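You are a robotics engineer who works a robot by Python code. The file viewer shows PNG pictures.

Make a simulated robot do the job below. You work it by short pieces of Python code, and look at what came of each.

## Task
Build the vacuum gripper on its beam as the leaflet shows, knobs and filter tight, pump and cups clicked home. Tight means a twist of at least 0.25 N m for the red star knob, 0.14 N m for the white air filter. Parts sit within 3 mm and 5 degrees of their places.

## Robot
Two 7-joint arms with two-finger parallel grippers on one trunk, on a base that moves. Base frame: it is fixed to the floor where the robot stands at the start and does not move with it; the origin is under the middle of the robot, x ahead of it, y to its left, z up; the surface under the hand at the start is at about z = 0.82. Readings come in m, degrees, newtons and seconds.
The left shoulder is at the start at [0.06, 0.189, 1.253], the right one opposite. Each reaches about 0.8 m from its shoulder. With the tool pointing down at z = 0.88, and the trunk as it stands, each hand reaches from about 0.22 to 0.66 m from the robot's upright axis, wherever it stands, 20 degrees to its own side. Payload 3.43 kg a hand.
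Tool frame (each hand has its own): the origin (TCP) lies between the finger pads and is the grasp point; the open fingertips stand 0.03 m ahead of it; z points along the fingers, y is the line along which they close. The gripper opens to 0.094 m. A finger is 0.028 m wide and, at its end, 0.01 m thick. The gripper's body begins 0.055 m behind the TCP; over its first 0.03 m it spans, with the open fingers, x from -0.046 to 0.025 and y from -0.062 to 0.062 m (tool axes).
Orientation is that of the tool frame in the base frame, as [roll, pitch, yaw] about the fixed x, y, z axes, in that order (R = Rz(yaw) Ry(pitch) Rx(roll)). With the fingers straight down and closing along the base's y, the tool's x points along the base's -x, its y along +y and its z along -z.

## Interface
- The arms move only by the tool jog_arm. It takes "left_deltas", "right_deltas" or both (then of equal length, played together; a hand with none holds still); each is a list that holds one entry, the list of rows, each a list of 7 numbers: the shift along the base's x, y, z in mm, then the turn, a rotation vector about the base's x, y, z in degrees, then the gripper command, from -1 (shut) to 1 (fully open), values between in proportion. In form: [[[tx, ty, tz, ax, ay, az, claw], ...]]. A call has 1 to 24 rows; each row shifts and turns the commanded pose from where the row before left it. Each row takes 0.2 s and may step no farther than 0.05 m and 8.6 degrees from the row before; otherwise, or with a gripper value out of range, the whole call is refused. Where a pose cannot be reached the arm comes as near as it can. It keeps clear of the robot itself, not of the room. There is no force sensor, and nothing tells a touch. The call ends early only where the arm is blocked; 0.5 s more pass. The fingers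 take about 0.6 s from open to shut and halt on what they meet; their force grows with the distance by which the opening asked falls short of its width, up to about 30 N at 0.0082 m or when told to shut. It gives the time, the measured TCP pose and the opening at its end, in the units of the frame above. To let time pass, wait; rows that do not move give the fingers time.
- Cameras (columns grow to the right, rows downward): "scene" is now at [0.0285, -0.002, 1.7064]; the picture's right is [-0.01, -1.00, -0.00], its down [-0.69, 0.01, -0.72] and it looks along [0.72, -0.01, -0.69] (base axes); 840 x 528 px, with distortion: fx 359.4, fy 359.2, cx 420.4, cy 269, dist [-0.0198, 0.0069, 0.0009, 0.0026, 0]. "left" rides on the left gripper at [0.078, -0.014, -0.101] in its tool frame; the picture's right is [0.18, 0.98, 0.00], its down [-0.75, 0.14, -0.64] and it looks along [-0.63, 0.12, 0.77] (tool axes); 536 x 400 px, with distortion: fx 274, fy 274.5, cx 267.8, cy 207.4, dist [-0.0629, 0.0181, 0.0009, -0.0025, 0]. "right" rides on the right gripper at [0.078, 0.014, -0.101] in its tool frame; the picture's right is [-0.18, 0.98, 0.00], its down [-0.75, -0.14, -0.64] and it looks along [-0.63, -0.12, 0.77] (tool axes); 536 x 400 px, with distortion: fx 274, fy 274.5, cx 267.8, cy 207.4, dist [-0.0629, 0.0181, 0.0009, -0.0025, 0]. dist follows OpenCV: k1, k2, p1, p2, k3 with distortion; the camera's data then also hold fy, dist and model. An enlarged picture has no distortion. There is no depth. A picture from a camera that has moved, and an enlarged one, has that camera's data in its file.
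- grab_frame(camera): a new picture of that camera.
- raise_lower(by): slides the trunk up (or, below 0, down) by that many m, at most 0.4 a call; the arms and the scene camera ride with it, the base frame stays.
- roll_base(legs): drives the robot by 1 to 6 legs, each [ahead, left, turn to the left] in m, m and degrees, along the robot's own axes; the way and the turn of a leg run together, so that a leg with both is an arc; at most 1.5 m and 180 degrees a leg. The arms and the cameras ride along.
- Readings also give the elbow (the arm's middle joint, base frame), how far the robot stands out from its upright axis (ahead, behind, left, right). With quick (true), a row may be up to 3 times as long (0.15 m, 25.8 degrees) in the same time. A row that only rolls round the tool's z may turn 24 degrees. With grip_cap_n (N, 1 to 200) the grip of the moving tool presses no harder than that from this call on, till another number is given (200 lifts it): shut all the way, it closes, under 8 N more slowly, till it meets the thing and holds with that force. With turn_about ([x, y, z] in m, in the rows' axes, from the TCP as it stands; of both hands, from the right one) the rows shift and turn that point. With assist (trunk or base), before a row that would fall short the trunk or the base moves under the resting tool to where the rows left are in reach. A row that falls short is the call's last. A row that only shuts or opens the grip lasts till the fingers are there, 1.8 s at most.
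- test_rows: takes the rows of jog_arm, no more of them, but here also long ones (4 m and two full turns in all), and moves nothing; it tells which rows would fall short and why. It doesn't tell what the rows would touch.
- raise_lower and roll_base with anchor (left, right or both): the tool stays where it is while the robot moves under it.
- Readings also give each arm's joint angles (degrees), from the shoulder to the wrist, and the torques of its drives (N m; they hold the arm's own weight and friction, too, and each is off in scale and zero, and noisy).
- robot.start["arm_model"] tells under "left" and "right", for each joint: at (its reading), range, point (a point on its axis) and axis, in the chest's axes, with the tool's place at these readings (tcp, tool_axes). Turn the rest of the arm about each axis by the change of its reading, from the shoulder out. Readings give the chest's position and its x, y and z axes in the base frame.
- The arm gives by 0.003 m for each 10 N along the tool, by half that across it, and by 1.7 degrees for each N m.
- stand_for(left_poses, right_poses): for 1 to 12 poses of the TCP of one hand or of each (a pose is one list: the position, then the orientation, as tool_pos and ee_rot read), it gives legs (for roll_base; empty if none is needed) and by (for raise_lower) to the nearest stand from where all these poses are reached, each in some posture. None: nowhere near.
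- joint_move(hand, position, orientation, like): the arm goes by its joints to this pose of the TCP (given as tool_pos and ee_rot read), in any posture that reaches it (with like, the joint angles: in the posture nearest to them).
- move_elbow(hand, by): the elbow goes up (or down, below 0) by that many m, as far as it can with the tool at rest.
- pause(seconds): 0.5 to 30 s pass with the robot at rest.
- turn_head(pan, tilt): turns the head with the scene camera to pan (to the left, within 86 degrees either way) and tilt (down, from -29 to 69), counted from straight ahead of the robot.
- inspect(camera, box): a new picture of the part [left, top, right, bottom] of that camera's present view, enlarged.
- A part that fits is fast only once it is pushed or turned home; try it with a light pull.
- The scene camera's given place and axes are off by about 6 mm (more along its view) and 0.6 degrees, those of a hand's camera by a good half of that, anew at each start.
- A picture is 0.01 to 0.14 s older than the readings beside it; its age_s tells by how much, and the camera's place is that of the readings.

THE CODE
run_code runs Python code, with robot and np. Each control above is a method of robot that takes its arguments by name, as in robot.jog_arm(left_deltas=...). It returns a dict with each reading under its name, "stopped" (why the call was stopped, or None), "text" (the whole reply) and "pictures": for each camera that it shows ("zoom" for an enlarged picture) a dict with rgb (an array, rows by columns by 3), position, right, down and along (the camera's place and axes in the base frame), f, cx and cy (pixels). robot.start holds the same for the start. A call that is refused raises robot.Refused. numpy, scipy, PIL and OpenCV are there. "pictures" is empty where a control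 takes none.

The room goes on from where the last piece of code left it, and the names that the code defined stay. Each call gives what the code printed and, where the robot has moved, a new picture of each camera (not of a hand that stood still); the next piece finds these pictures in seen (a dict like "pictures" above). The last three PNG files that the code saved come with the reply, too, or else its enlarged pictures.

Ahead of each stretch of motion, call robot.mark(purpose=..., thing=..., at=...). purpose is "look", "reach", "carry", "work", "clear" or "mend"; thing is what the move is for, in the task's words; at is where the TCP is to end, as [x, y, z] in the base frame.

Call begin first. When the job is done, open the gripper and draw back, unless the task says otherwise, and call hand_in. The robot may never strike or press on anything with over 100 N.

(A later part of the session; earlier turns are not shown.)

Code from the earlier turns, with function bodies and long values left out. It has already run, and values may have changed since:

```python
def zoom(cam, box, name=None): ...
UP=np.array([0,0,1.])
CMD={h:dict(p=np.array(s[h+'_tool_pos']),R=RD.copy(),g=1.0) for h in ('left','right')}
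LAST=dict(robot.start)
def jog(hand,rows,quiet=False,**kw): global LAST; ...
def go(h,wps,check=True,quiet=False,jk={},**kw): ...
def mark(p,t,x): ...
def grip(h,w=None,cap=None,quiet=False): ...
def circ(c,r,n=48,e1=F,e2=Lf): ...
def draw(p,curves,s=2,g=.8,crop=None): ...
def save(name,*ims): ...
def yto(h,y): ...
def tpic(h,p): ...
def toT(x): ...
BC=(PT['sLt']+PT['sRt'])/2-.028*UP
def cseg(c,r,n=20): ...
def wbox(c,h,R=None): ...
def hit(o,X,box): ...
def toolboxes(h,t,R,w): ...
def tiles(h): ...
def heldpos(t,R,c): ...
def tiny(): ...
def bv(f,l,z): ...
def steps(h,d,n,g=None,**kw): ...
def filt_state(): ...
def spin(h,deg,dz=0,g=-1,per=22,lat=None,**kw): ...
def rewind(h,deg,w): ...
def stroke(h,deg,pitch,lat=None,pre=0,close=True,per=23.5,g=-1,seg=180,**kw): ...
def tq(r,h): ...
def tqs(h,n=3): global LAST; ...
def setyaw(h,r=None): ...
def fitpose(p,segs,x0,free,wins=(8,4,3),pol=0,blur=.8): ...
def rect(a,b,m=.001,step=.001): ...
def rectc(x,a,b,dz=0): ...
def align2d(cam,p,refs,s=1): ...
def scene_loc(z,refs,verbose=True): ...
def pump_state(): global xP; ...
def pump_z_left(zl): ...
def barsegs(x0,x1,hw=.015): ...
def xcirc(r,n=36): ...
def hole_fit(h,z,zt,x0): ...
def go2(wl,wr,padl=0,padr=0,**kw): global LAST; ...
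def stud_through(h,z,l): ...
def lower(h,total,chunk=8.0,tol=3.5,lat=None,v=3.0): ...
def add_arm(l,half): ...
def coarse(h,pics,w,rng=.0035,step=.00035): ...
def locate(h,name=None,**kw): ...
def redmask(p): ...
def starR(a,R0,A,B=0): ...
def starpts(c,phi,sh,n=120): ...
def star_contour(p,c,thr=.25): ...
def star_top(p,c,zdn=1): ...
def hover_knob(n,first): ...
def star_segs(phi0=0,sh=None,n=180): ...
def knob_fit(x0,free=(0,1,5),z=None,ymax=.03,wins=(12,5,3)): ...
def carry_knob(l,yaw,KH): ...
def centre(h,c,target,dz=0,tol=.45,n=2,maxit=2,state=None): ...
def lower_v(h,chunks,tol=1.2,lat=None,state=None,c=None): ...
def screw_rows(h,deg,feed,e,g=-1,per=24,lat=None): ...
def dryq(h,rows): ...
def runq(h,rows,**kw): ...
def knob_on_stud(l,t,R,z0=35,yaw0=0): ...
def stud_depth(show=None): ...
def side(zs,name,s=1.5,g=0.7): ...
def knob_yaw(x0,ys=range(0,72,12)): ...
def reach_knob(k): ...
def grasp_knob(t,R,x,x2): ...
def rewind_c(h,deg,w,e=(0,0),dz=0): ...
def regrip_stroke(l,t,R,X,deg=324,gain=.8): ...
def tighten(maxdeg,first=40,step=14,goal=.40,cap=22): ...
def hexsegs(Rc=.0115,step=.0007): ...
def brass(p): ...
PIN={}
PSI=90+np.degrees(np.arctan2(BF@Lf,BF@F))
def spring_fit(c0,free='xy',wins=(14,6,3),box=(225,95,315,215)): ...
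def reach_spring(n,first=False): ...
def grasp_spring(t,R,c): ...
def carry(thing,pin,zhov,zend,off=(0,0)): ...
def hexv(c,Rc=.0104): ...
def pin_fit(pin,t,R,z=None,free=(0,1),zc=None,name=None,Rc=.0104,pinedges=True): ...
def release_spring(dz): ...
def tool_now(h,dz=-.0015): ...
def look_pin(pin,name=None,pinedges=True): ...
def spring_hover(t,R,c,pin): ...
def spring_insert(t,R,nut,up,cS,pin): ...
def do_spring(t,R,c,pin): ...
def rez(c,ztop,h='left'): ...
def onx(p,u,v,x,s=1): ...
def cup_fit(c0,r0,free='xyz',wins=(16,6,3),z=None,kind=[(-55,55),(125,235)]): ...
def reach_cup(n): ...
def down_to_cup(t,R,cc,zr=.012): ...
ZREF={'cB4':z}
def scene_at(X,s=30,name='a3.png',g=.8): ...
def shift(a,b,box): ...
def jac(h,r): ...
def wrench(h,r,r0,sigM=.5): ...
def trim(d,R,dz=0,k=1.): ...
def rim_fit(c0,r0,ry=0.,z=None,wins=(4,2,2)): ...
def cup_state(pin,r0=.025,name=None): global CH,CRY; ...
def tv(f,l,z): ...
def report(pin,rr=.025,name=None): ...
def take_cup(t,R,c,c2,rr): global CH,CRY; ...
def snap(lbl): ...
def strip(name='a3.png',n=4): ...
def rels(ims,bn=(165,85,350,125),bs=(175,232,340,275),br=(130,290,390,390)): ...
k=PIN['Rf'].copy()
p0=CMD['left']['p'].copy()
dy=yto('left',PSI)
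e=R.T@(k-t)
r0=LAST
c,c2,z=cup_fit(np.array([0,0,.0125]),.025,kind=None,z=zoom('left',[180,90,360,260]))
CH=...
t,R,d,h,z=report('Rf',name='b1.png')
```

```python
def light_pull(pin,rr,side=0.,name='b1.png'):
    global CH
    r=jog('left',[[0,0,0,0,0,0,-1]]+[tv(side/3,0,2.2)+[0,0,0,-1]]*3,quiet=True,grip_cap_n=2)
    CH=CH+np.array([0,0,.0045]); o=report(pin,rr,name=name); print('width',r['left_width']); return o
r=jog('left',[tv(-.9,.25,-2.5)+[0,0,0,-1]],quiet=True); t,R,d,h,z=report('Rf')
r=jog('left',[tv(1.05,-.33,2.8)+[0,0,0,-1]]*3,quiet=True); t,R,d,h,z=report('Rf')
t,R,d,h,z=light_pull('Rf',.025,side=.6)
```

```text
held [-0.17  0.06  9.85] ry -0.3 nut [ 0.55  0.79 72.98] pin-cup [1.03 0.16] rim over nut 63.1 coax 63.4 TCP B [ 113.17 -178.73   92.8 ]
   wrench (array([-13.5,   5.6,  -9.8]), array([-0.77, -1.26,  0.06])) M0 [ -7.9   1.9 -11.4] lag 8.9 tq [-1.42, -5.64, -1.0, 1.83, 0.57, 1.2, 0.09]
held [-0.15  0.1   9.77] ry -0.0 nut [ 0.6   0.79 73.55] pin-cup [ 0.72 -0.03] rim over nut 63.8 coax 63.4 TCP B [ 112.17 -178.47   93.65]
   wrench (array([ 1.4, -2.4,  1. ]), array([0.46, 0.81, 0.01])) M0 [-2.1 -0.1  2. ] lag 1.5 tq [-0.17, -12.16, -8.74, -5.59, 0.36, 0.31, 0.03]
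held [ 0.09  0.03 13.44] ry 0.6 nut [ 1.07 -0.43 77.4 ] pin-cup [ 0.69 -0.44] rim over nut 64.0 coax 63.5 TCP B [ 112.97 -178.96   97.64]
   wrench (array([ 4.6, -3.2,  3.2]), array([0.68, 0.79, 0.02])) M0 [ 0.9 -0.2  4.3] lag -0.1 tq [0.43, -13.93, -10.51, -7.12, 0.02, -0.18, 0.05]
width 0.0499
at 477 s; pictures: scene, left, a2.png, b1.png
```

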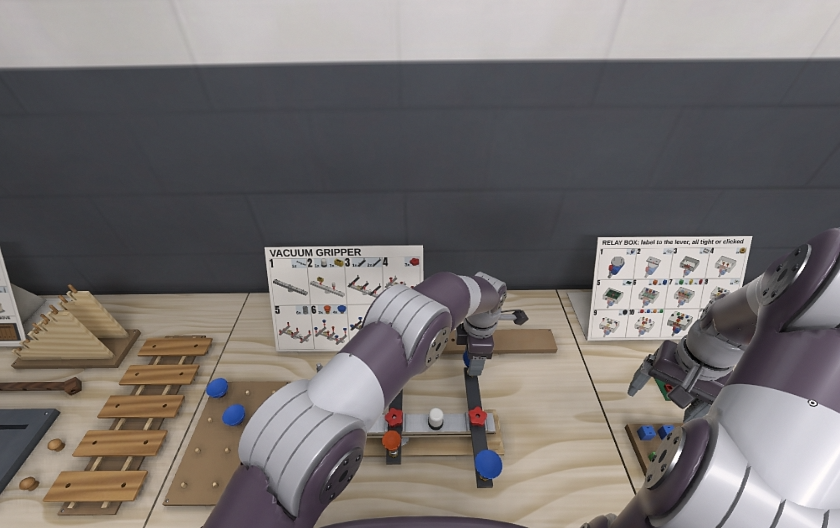

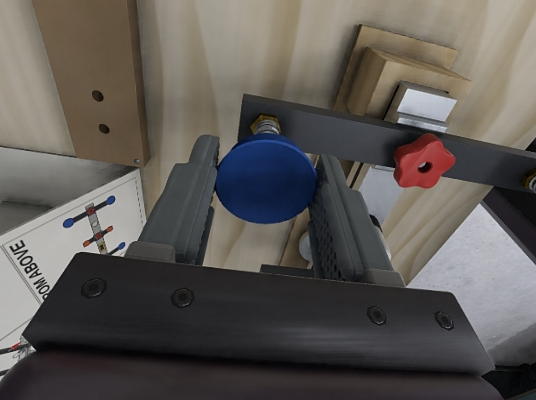

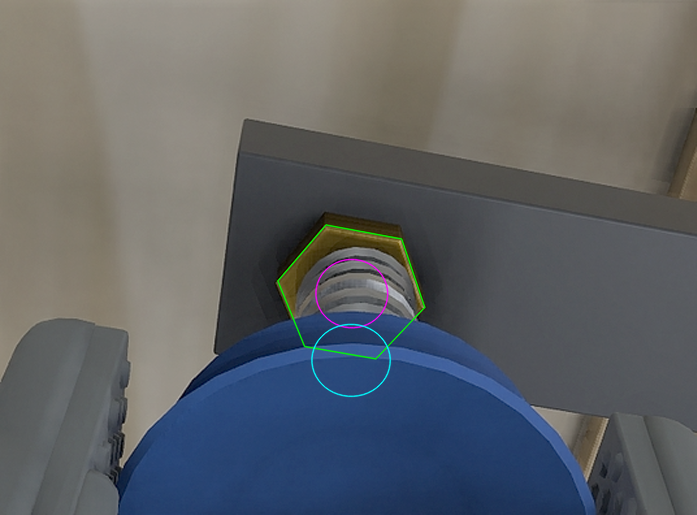

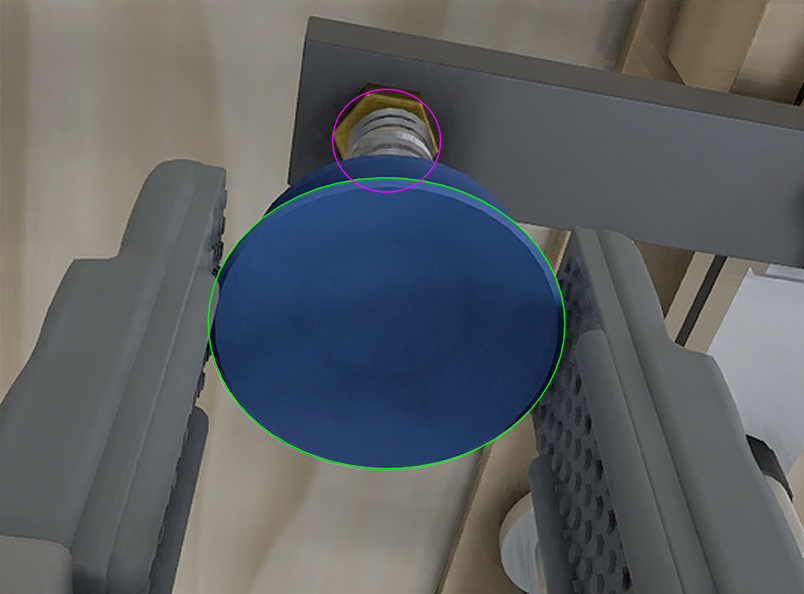

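```python
mark('clear','blue cup',CMD['left']['p']+UP*.035); r=grip('left',.061,cap=25,quiet=True)
k=PIN['Rn'].copy(); k[2]=BC[2]+.0825; p0=CMD['left']['p'].copy(); dy=yto('left',PSI)
mark('mend','blue cup',k+UP*.012)
r=go('left',[(np.r_[p0[:2],1.024],dy,None,.025),(np.r_[k[:2],1.024],dy,.061,.045),(np.r_[k[:2],1.010],dy,.061,.012)])
t,R=tool_now('left'); e=R.T@(k-t); c,c2,z=cup_fit(e,.025,kind=None); print('expected',toT(e),'found',toT(c),'by size',toT(c2)); r0=LAST
save('b1.png',draw(tpic('left',z),[circ(c2,.025)],1.3,.7))
```

```text
t 479.9 stopped None
left pos [ 0.3883 -0.484   1.0116] T [ 0.4892 -0.3817  1.0116] err mm [ 0.7 -2.3  1.6] rot err [ 0.    0.   -0.06] w 0.0607
   q [-56.7, 22.7, 38.2, 91.5, 0.0, 27.5, 146.9] tq [0.1, -8.76, -6.79, -3.19, 0.14, -0.13, 0.02]
expected [ 0.48  0.65 35.2 ] found [-0.28 -0.06 35.2 ] by size [ 0.7  -0.22 33.92]
at 480 s; pictures: scene, left, b1.png
```

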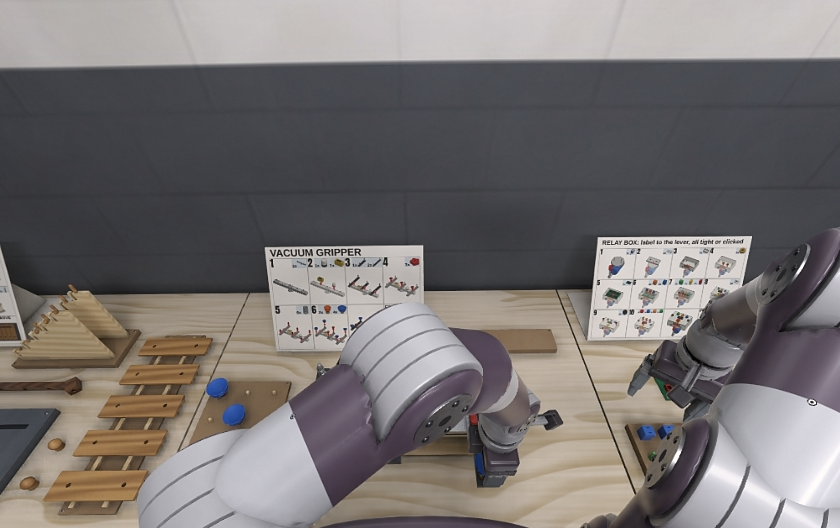

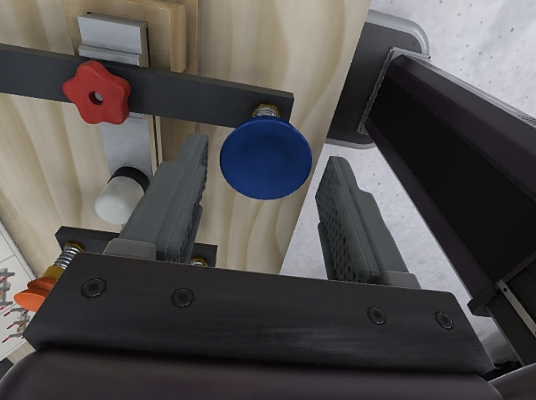

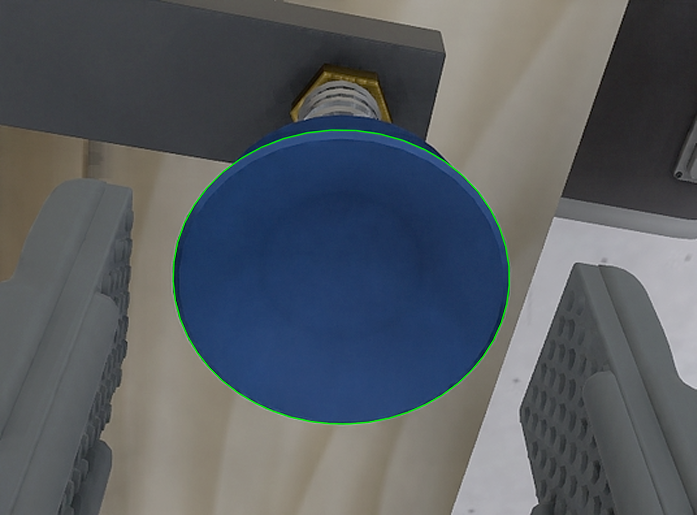

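```python
r=down_to_cup(t,R,(c+c2)/2,zr=.0105); r0=LAST
t,R=tool_now('left'); x,z,_=rim_fit(np.array([0,0,.0115]),.025); c,c2,z=cup_fit(np.array([0,0,.0115]),.025,kind=None,z=z); print(toT(x[:3]),toT(c),toT(c2))
if abs(c2[1])<.002:
    r=jog('left',[list(1e3*R@np.array([0,c2[1],0]))+[0,0,0,-1],[0,0,0,0,0,0,-1],[0,0,0,0,0,0,-1]],quiet=True,grip_cap_n=20)
    CH=c2*[1,0,1]; CRY=0.; t,R,d,h,z=report('Rn'); print(r['left_width'],r0['left_joint torques'])
    ff=wrench('left',r,r0,sigM=.05)[0][0]; LEAN=float(np.clip((3.-ff)/3.,0,2))
    r=jog('left',[tv(LEAN/3,.35,-2.2)+[0,0,0,-1]]*3,quiet=True); t,R,d,h,z=report('Rn',name='b1.png'); print(LEAN)
```

```text
t 481.2 stopped None
left pos [ 0.3874 -0.4827  0.9875] T [ 0.4881 -0.3806  0.9875] err mm [-1.  -1.   1.1] rot err [ 0.02  0.1  -0.05] w 0.0607
   q [-56.8, 25.9, 39.5, 89.9, 0.0, 24.7, 146.9] tq [0.43, -8.5, -6.86, -3.71, 0.09, -0.16, 0.05]
[ 0.73 -0.89 10.75] [ 0.18 -0.8  11.5 ] [ 0.59 -0.84 10.98]
held [-0.3   0.06 10.47] ry 0.5 nut [ 0.93 -0.25 74.08] pin-cup [ 0.84 -0.11] rim over nut 63.6 coax 63.5 TCP B [-110.45 -180.15   94.01]
   wrench (array([-0.9,  1.1,  1.6]), array([-0.15, -0.04,  0.  ])) M0 [-0.6  0.5  1.4] lag 1.1 tq [0.39, -8.96, -6.94, -3.46, 0.13, -0.04, 0.05]
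0.0485 [0.43, -8.5, -6.86, -3.71, 0.09, -0.16, 0.05]
held [-0.27  0.1  10.36] ry 0.4 nut [ 1.15 -0.52 72.95] pin-cup [ 1.2  -0.66] rim over nut 62.6 coax 63.3 TCP B [-112.78 -178.95   92.21]
   wrench (array([ 3.4,  4.6, -9.2]), array([-0.47, -0.01, -0.07])) M0 [ 4.   3.  -9.9] lag 6.8 tq [2.43, -4.97, -3.78, -1.72, -0.3, -0.18, -0.03]
1.2
at 484 s; pictures: scene, left, a2.png, b1.png
```

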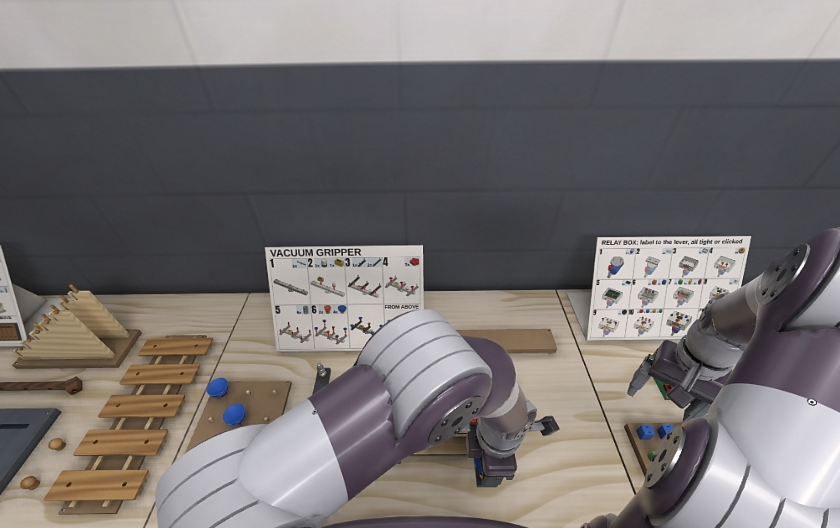

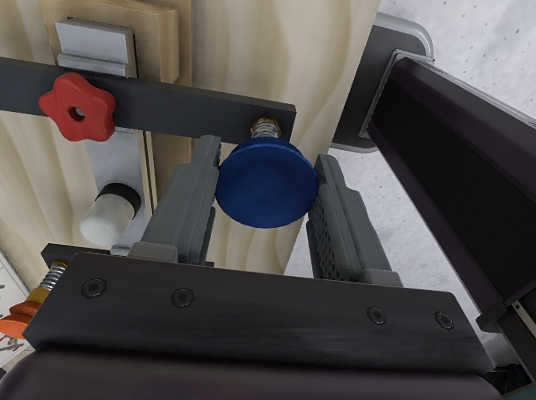

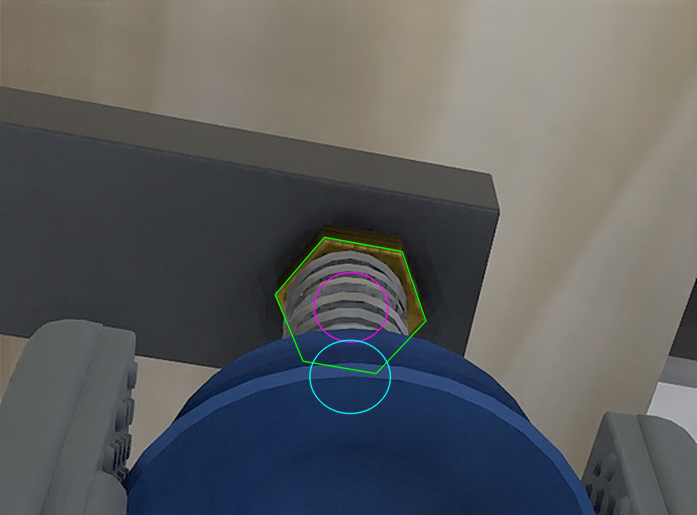

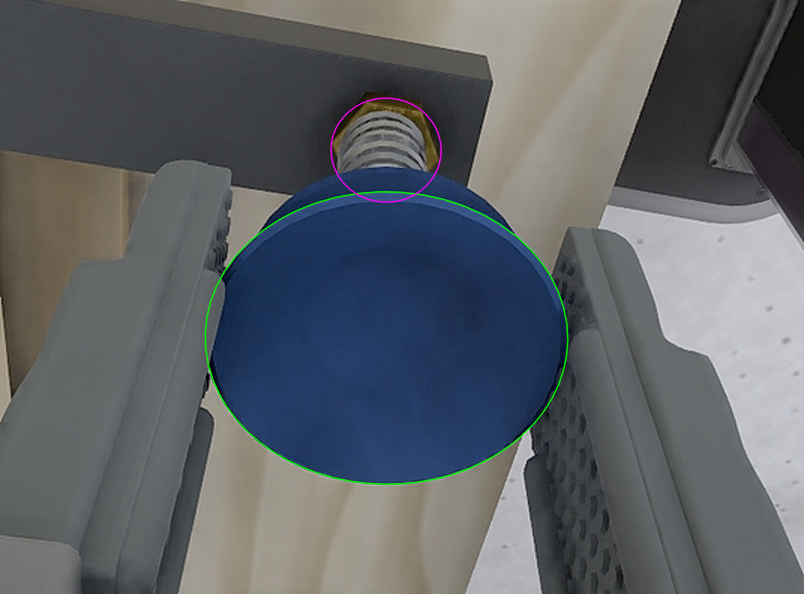

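```python
r=jog('left',[tv(.9,0,-1.8)+[0,0,0,-1]],quiet=True); t,R,d,h,z=report('Rn')
r=jog('left',[tv(-.7,-.35,2.35)+[0,0,0,-1]]*3,quiet=True); t,R,d,h,z=report('Rn')
ff=wrench('left',r,r0,sigM=.05)[0][0]
t,R,d,h,z=light_pull('Rn',.025,side=float(np.clip(-ff/3+.6,-1.2,1.2)))
```

```text
held [ 0.19 -0.04  9.31] ry 1.0 nut [ 1.08 -1.39 72.76] pin-cup [ 0.75 -1.07] rim over nut 63.4 coax 63.1 TCP B [-113.06 -179.19   92.19]
   wrench (array([  4.6,   4.2, -11.6]), array([-0.45, -0.55, -0.01])) M0 [  6.6   2.1 -12.8] lag 8.0 tq [2.65, -4.84, -3.41, -2.12, -0.56, -0.69, 0.05]
held [-1.16 -0.18 11.01] ry 0.1 nut [ 0.97 -1.45 73.24] pin-cup [ 1.9  -0.09] rim over nut 62.2 coax 64.5 TCP B [-111.5  -179.82   93.06]
   wrench (array([ 1. ,  3.5, -0.4]), array([-0.46, -0.15, -0.1 ])) M0 [ 2.   1.8 -1.2] lag 1.4 tq [1.42, -8.22, -6.42, -2.86, -0.18, -0.19, -0.06]
held [ 0.43  0.07 13.72] ry 0.6 nut [ 1.71 -0.36 77.34] pin-cup [ 0.88 -0.02] rim over nut 63.6 coax 63.6 TCP B [-111.26 -178.28   97.46]
   wrench (array([-0.7,  0.3,  3.6]), array([-0.  , -0.03, -0.01])) M0 [-0.7  0.3  3.6] lag 0.6 tq [0.24, -9.67, -7.81, -3.93, 0.11, -0.04, 0.04]
width 0.0497
at 487 s; pictures: scene, left, a2.png, b1.png
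```

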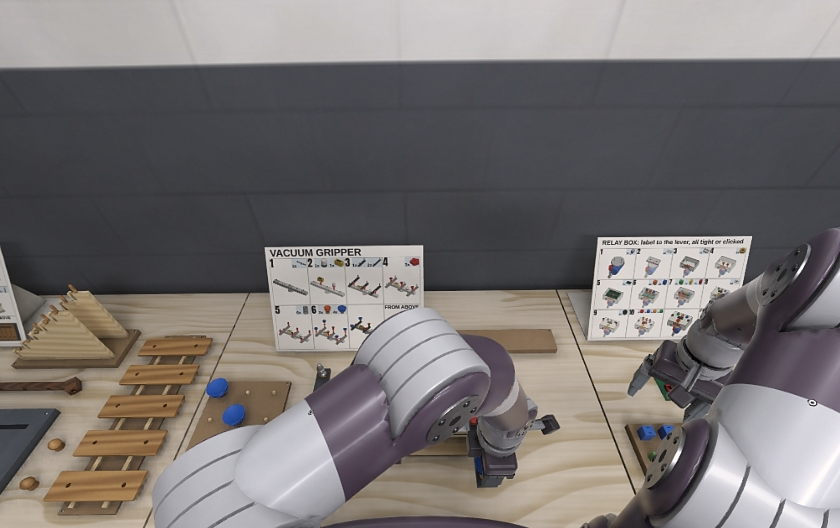

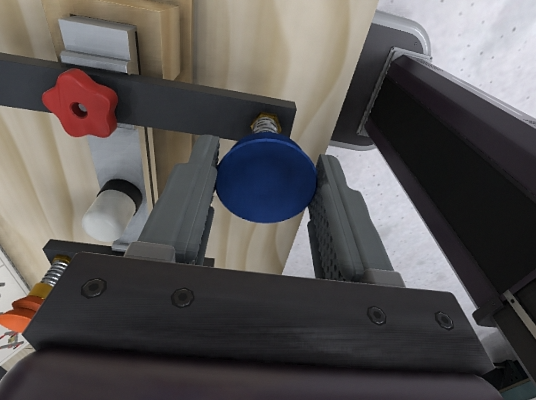

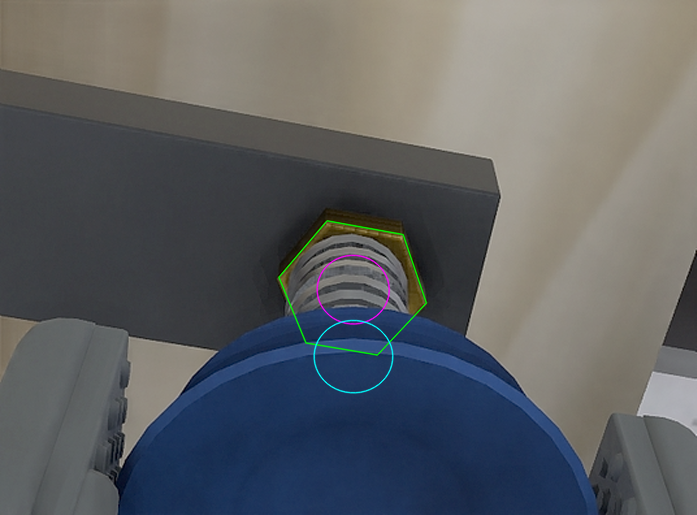

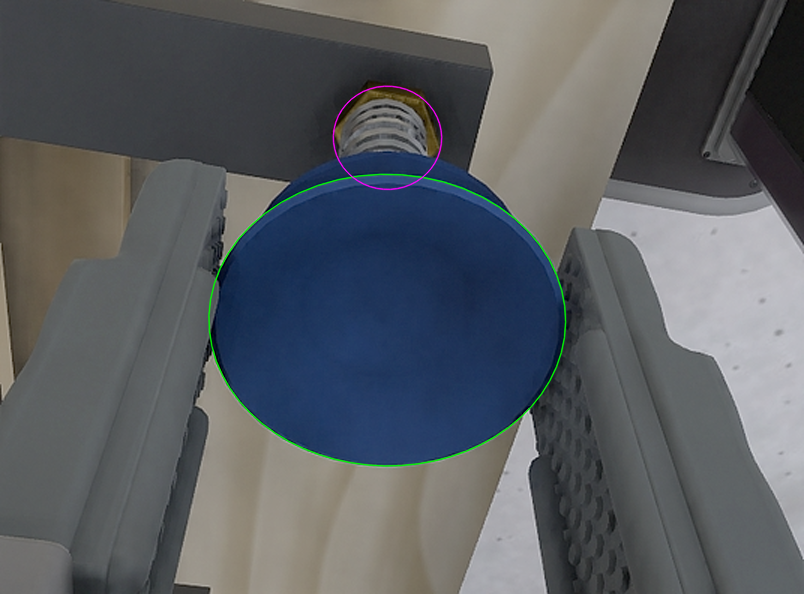

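```python
mark('clear','blue cup',CMD['left']['p']+UP*.04); r=grip('left',.061,cap=25,quiet=True)
t,R,c,c2,z,r0c=reach_cup('cB1')
save('b1.png',draw(tpic('left',z),[circ(c2,r0c),circ(c,r0c)],1.3,.7))
```

```text
t 492.1 stopped None
left pos [0.7447 0.0841 0.9066] T [0.7054 0.2532 0.9066] err mm [-0.1  0.6  0.6] rot err [-0.05  0.22 -0.16] w 0.0606
   q [37.5, 69.5, 18.0, 46.3, -0.1, 46.4, 52.6] tq [0.02, -12.78, -7.85, -4.65, 0.08, -0.12, 0.06]
expected [ 1.25 -1.36 39.24] found [ 2.81 -1.36 39.24] by size [ 1.76 -1.11 40.52]
at 492 s; pictures: scene, left, b1.png
```

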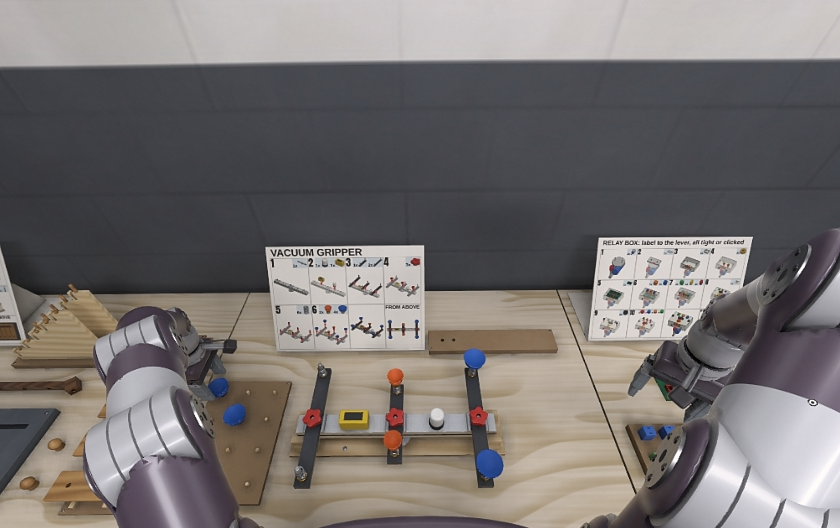

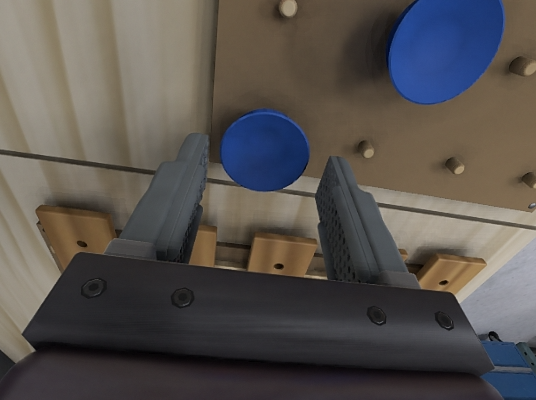

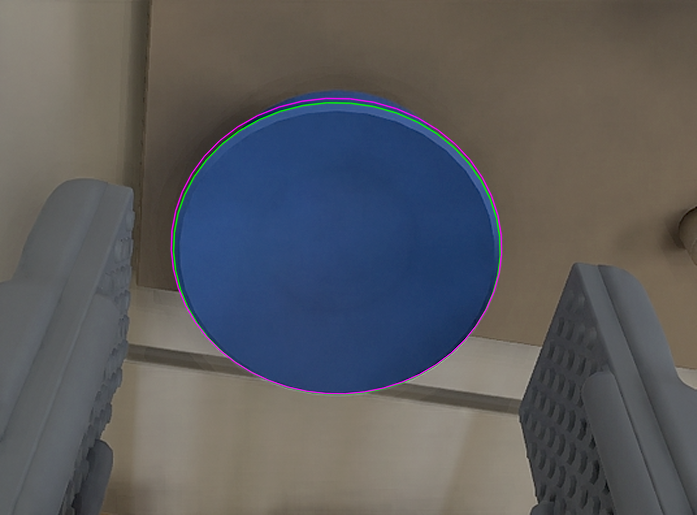

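```python
ZREF['cB1']=take_cup(t,R,c2,c2,.025)
if .047<LAST['left_width']<.0505:
    r=carry('blue cup','Lf',1e3*CH[2]+102,1e3*CH[2]+82.5,off=CH[:2]+[.0007,0])
    t,R,d,h,z=cup_state('Lf',.025,name='b1.png'); r0=LAST
```

```text
t 494.1 stopped None
left pos [0.745  0.0818 0.8778] T [0.7062 0.251  0.8778] err mm [ 0.5 -1.2  0.5] rot err [ 0.05  0.19 -0.01] w 0.0606
   q [37.1, 74.3, 17.3, 43.4, -0.1, 45.1, 52.9] tq [0.03, -12.8, -7.66, -4.7, 0.14, -0.08, 0.12]
[0.7063 0.2509 0.8776] [-3.48  0.02 13.5 ] [-2.01 -0.16 11.94]
t 494.8 stopped None
left pos [0.7448 0.0814 0.8776] T [0.7061 0.2506 0.8776] err mm [ 0.3 -1.6  0.3] rot err [-0.    0.41  0.09] w 0.0484
   q [37.1, 74.4, 17.2, 43.2, -0.1, 45.4, 53.0] tq [0.54, -12.51, -8.03, -4.91, 0.04, -0.03, 0.03]
held [-2.69  0.05 11.43] 0.3038332615490392
t 498.6 stopped None
left pos [ 0.689  -0.1881  1.0067] T [ 0.7138 -0.0246  1.0067] err mm [ 0.2 -2.9  0.5] rot err [0.09 0.39 0.09] w 0.0484
   q [6.0, 33.6, 31.9, 78.9, 0.1, 35.8, 84.0] tq [0.75, -9.81, -7.3, -4.56, 0.11, -0.1, 0.0]
held [-2.77  0.06 11.56] ry 0.2 nut [-1.46 -0.02 93.14] pin-cup [1.23 0.56] rim over nut 81.6 coax 82.3 TCP B [114.27 178.32 112.6 ]
at 499 s; pictures: scene, left, a1.png, a2.png, b1.png
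```

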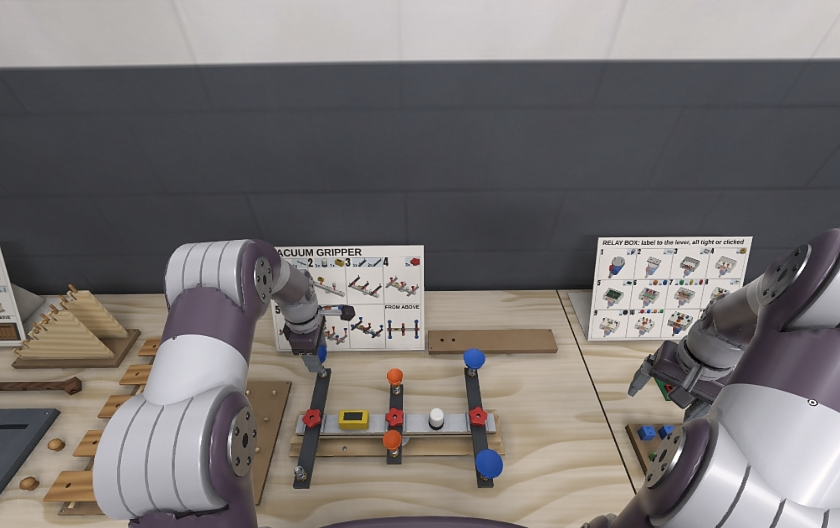

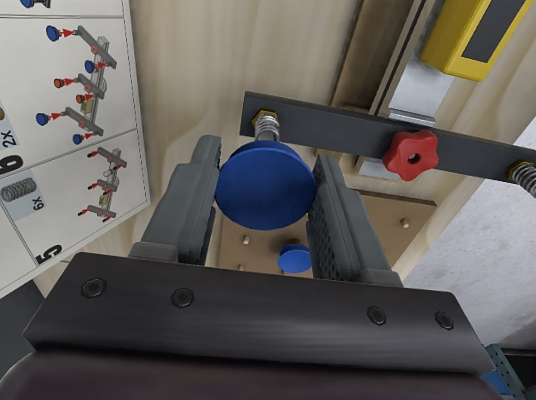

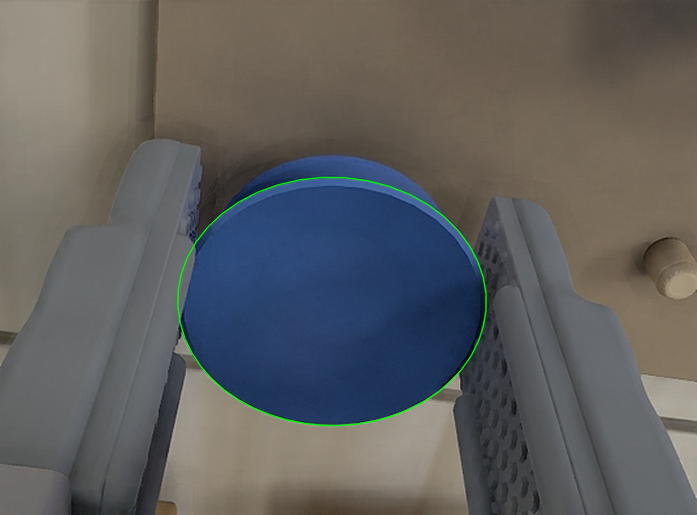

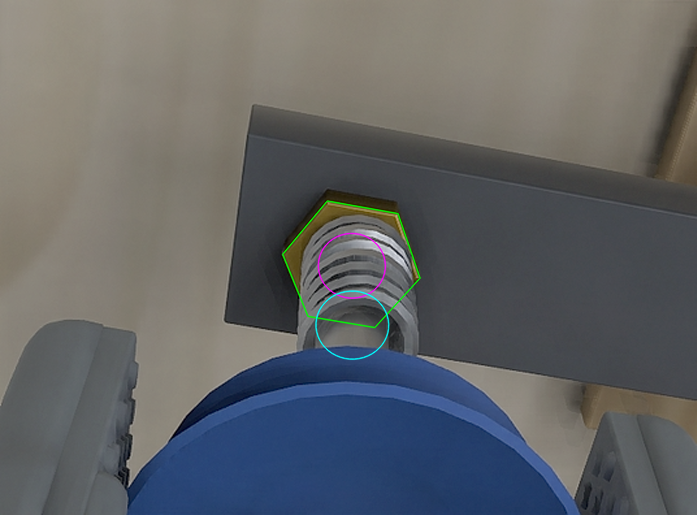

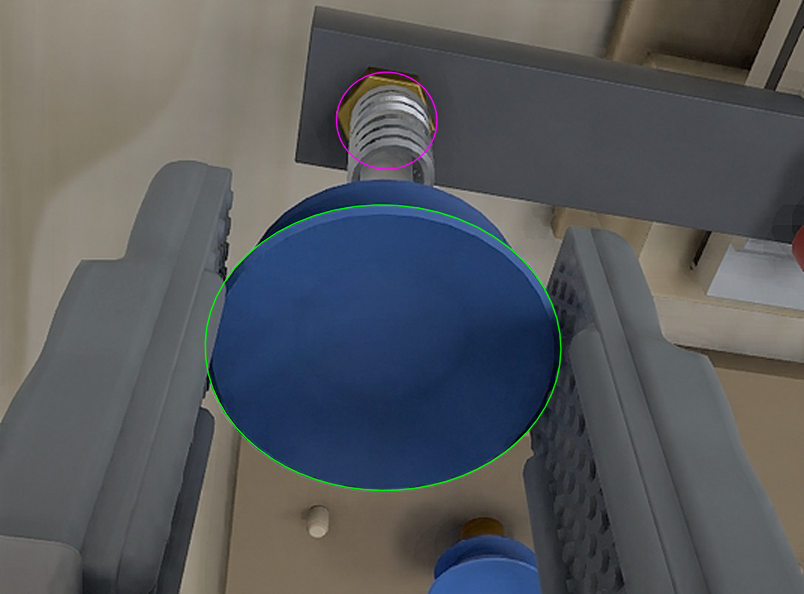

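```python
mark('work','blue cup',PIN['Lf']+UP*.075)
r=jog('left',[trim(d,R,-2.5,.7)]+[[0,0,-3.7,0,0,0,-1]]*3,quiet=True)
t,R,d,h,z=report('Lf',.025,name='b1.png')
```

```text
held [-2.75  0.04 11.53] ry 0.0 nut [-2.25 -0.69 81.14] pin-cup [ 0.28 -0.55] rim over nut 69.6 coax 68.2 TCP B [112.07 178.03 101.29]
   wrench (array([-5. , -2.1,  1.1]), array([ 0.44, -0.47,  0.09])) M0 [-2.9 -1.1  0.4] lag 3.4 tq [0.03, -9.53, -6.47, -2.83, 0.12, 0.42, 0.1]
at 500 s; pictures: scene, left, a2.png, b1.png
```

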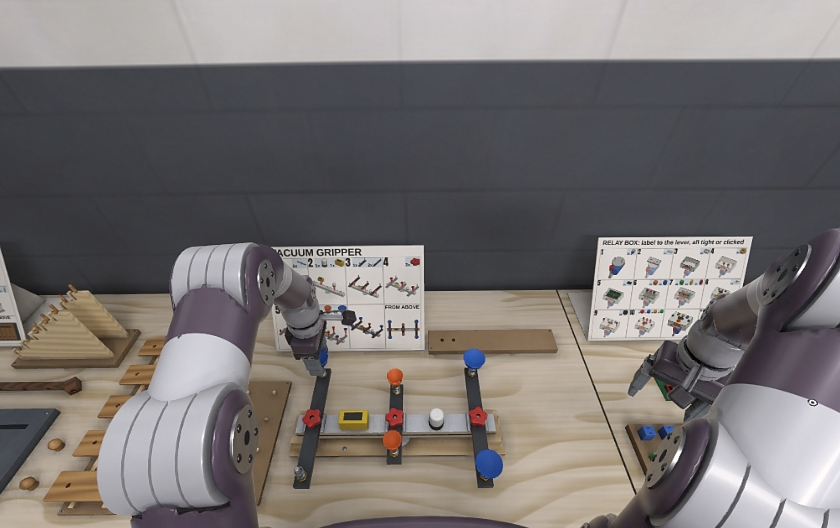

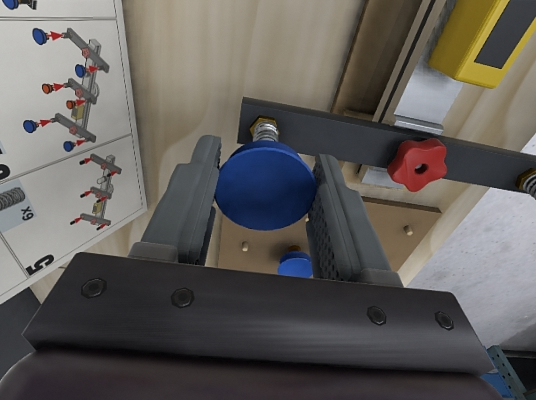

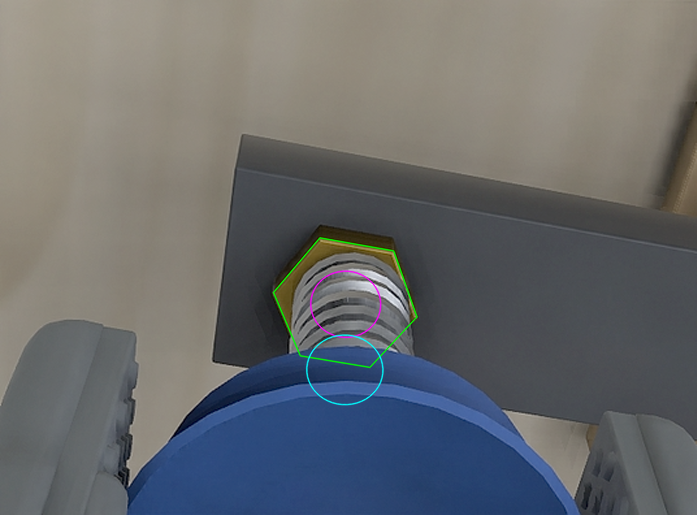

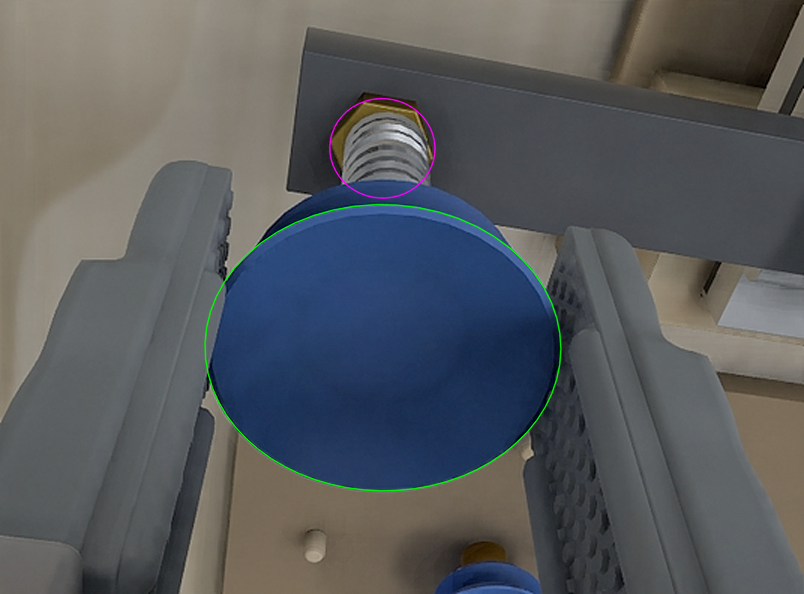

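```python
r=jog('left',[tv(.2,.3,-2.7)+[0,0,0,-1]]*2+[tv(-.6,0,-2.1)+[0,0,0,-1]]*3,quiet=True)
t,R,d,h,z=report('Lf',.025,name='b1.png')
```

```text
held [-2.79  0.02 11.52] ry 0.3 nut [-1.48 -0.33 74.33] pin-cup [1.13 0.06] rim over nut 62.8 coax 63.3 TCP B [114.11 178.6   93.98]
   wrench (array([-11.7,  -2.9,  -6.9]), array([ 0.37, -1.76,  0.06])) M0 [-4.1 -1.8 -9.6] lag 7.9 tq [0.0, -5.99, -2.32, 0.55, 0.24, 0.42, 0.07]
at 501 s; pictures: scene, left, a2.png, b1.png
```

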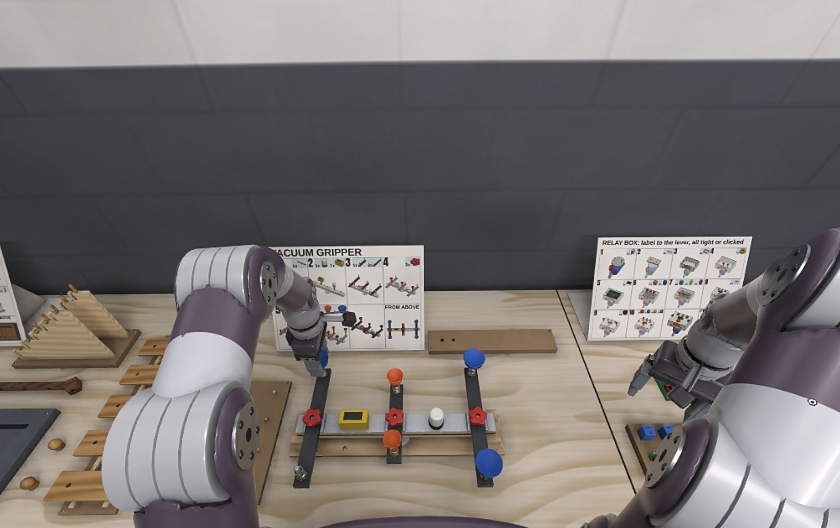

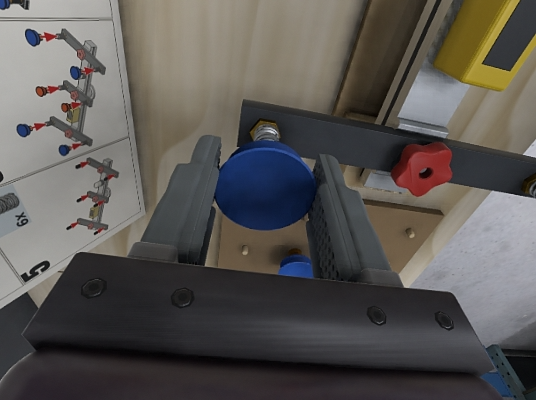

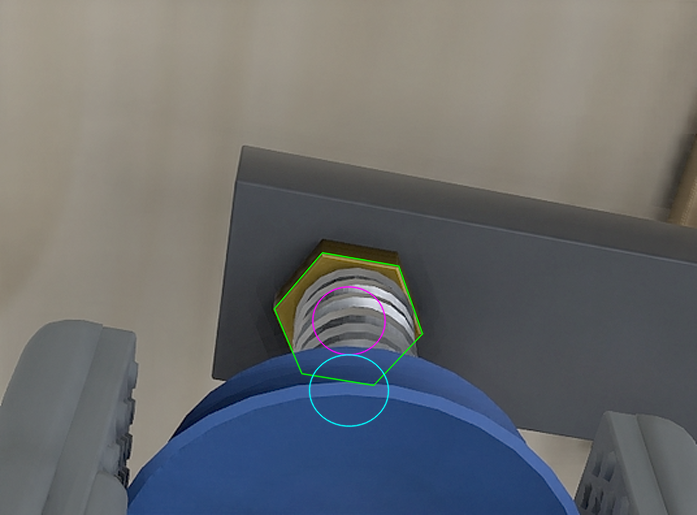

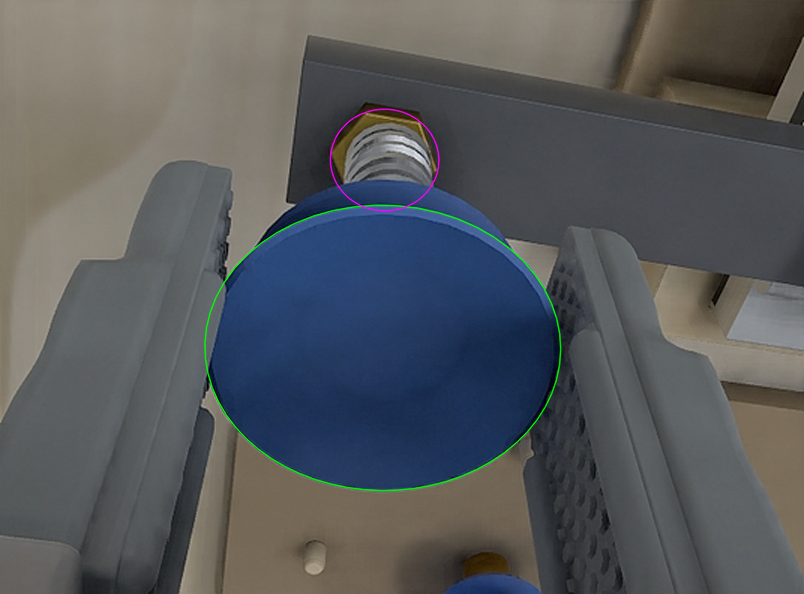

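```python
r=jog('left',[tv(-.7,.1,-2.2)+[0,0,0,-1]],quiet=True); t,R,d,h,z=report('Lf')
r=jog('left',[tv(.95,0,2.45)+[0,0,0,-1]]*3,quiet=True); t,R,d,h,z=report('Lf')
ff=wrench('left',r,r0,sigM=.05)[0][0]
t,R,d,h,z=light_pull('Lf',.025,side=float(np.clip(-ff/3-.2,-1.2,1.2)))
```

```text
held [-2.86  0.06 11.34] ry 0.1 nut [-1.14  0.45 73.37] pin-cup [1.48 0.48] rim over nut 62.0 coax 63.3 TCP B [115.05 178.46  92.58]
   wrench (array([-12.2,  -1.6,  -8.3]), array([ 0.53, -1.5 ,  0.1 ])) M0 [ -5.7  -0.2 -10.6] lag 8.3 tq [0.57, -4.86, -1.63, 1.21, 0.0, 0.77, 0.11]
held [-2.81  0.11 11.2 ] ry 0.2 nut [-1.52  0.65 74.19] pin-cup [1.11 0.28] rim over nut 63.0 coax 63.5 TCP B [114.6  177.6   93.84]
   wrench (array([-5.6, -2.2,  0.4]), array([ 0.17, -0.74,  0.03])) M0 [-2.4 -1.7 -0.7] lag 1.8 tq [0.06, -9.32, -6.22, -2.58, 0.25, 0.28, 0.03]
held [-3.09  0.14 14.99] ry 0.4 nut [-2.31 -0.1  79.11] pin-cup [ 0.56 -0.09] rim over nut 64.1 coax 63.3 TCP B [114.07 176.88  99.37]
   wrench (array([ 1.2, -1.1,  4. ]), array([ 0.24, -0.13,  0.03])) M0 [ 1.8 -0.5  3.8] lag 0.1 tq [0.19, -11.85, -9.54, -5.66, 0.13, -0.48, 0.04]
width 0.0497
at 504 s; pictures: scene, left, a2.png, b1.png
```

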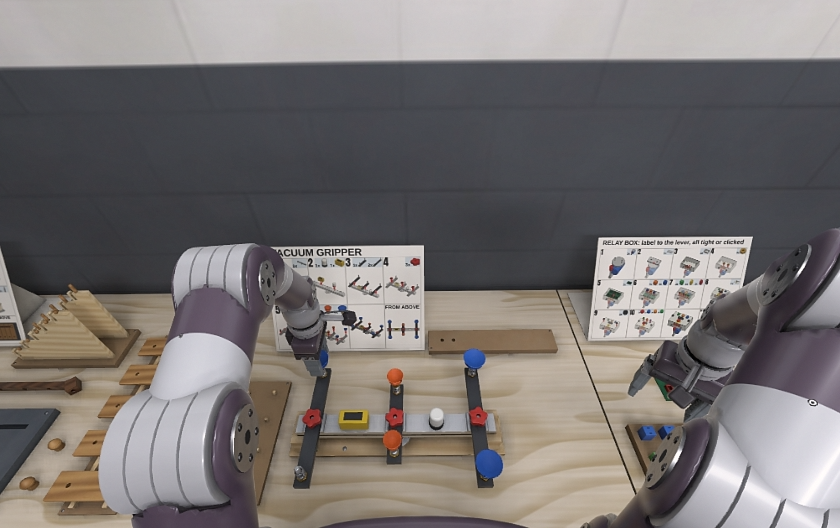

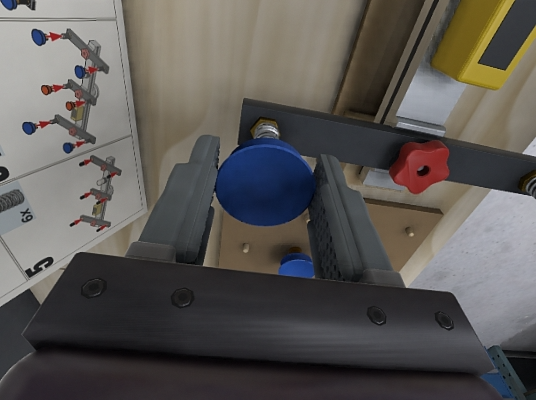

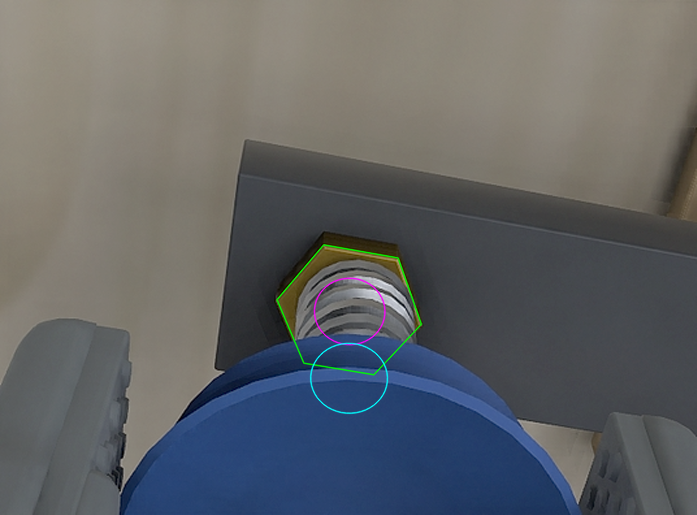

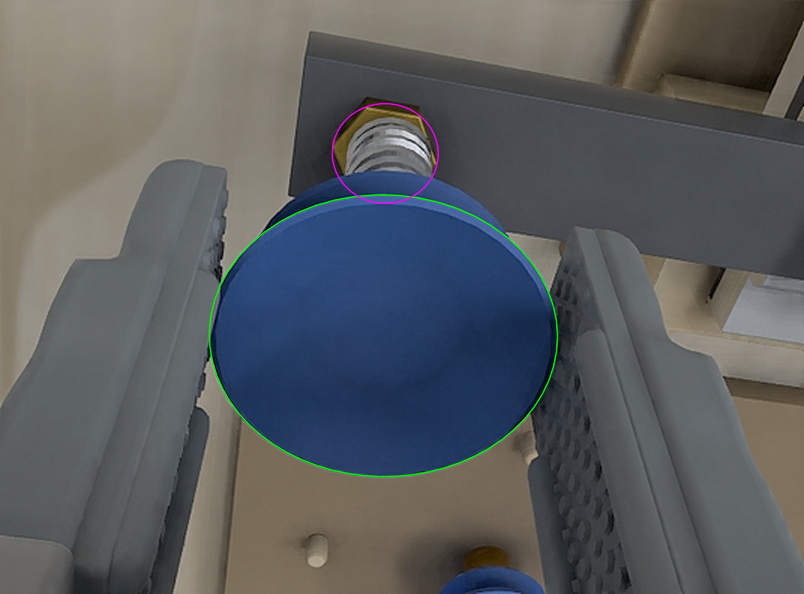

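```python
r=jog('left',[tv(-1.,0,1.5)+[0,0,0,-1],tv(-.4,0,1.3)+[0,0,0,-1]],quiet=True)
CH=CH+np.array([0,0,.002]); t,R,d,h,z=report('Lf',.025,name='b1.png')
```

```text
held [-2.7  -0.   17.41] ry 0.4 nut [-2.68 -0.59 83.38] pin-cup [-0.14 -0.49] rim over nut 66.0 coax 63.6 TCP B [112.36 178.01 102.38]
   wrench (array([0.2, 0.1, 3.5]), array([0.25, 0.19, 0.07])) M0 [-0.6  0.6  3.7] lag 1.3 tq [0.78, -10.99, -8.72, -5.03, -0.01, 0.03, 0.08]
at 505 s; pictures: scene, left, a2.png, b1.png
```

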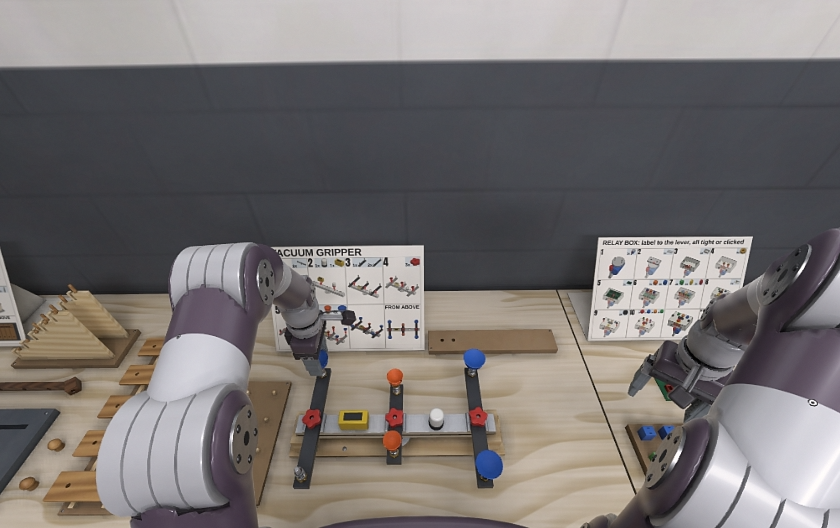

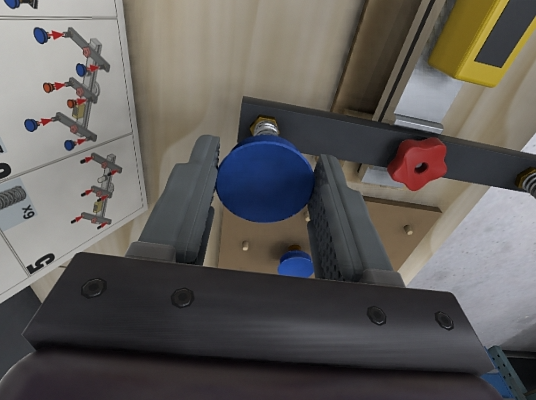

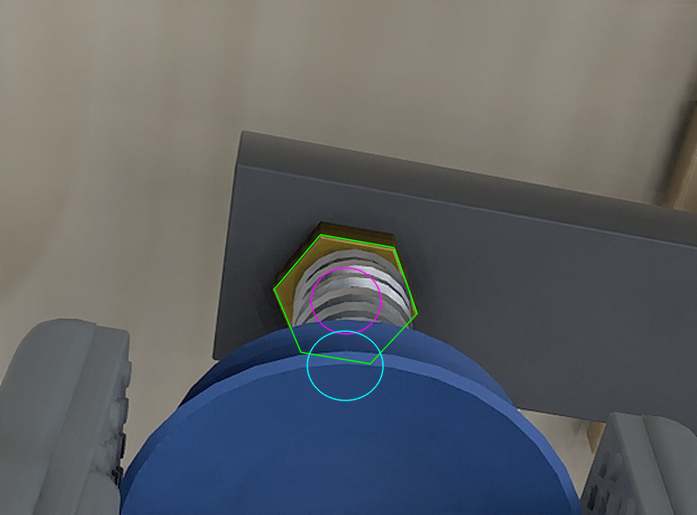

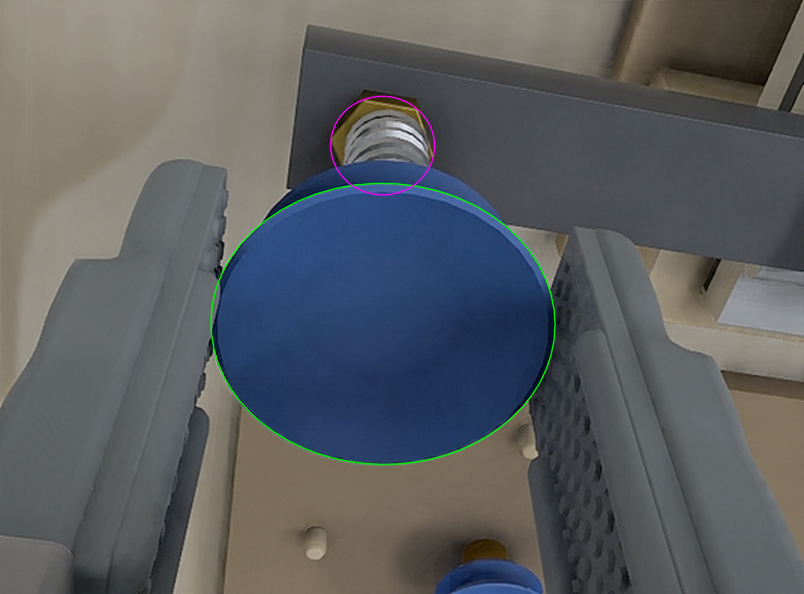

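```python
mark('clear','blue cup',CMD['left']['p']+UP*.04); r=grip('left',.061,cap=25,quiet=True)
t,R,c,c2,z,r0c=reach_cup('cB3')
save('b1.png',draw(tpic('left',z),[circ(c2,r0c),circ(c,r0c)],1.3,.7))
```

```text
t 508.1 stopped None
left pos [0.662  0.0313 0.905 ] T [0.637  0.1828 0.905 ] err mm [ 0.9 -2.1 -1. ] rot err [ 0.12  0.07 -0.06] w 0.0603
   q [35.4, 48.2, 34.5, 71.0, -0.1, 26.3, 54.7] tq [0.29, -10.97, -6.89, -3.09, 0.08, -0.13, 0.07]
expected [-1.23  1.56 38.62] found [-0.84  1.05 38.62] by size [-1.39  1.21 39.25]
at 508 s; pictures: scene, left, b1.png
```

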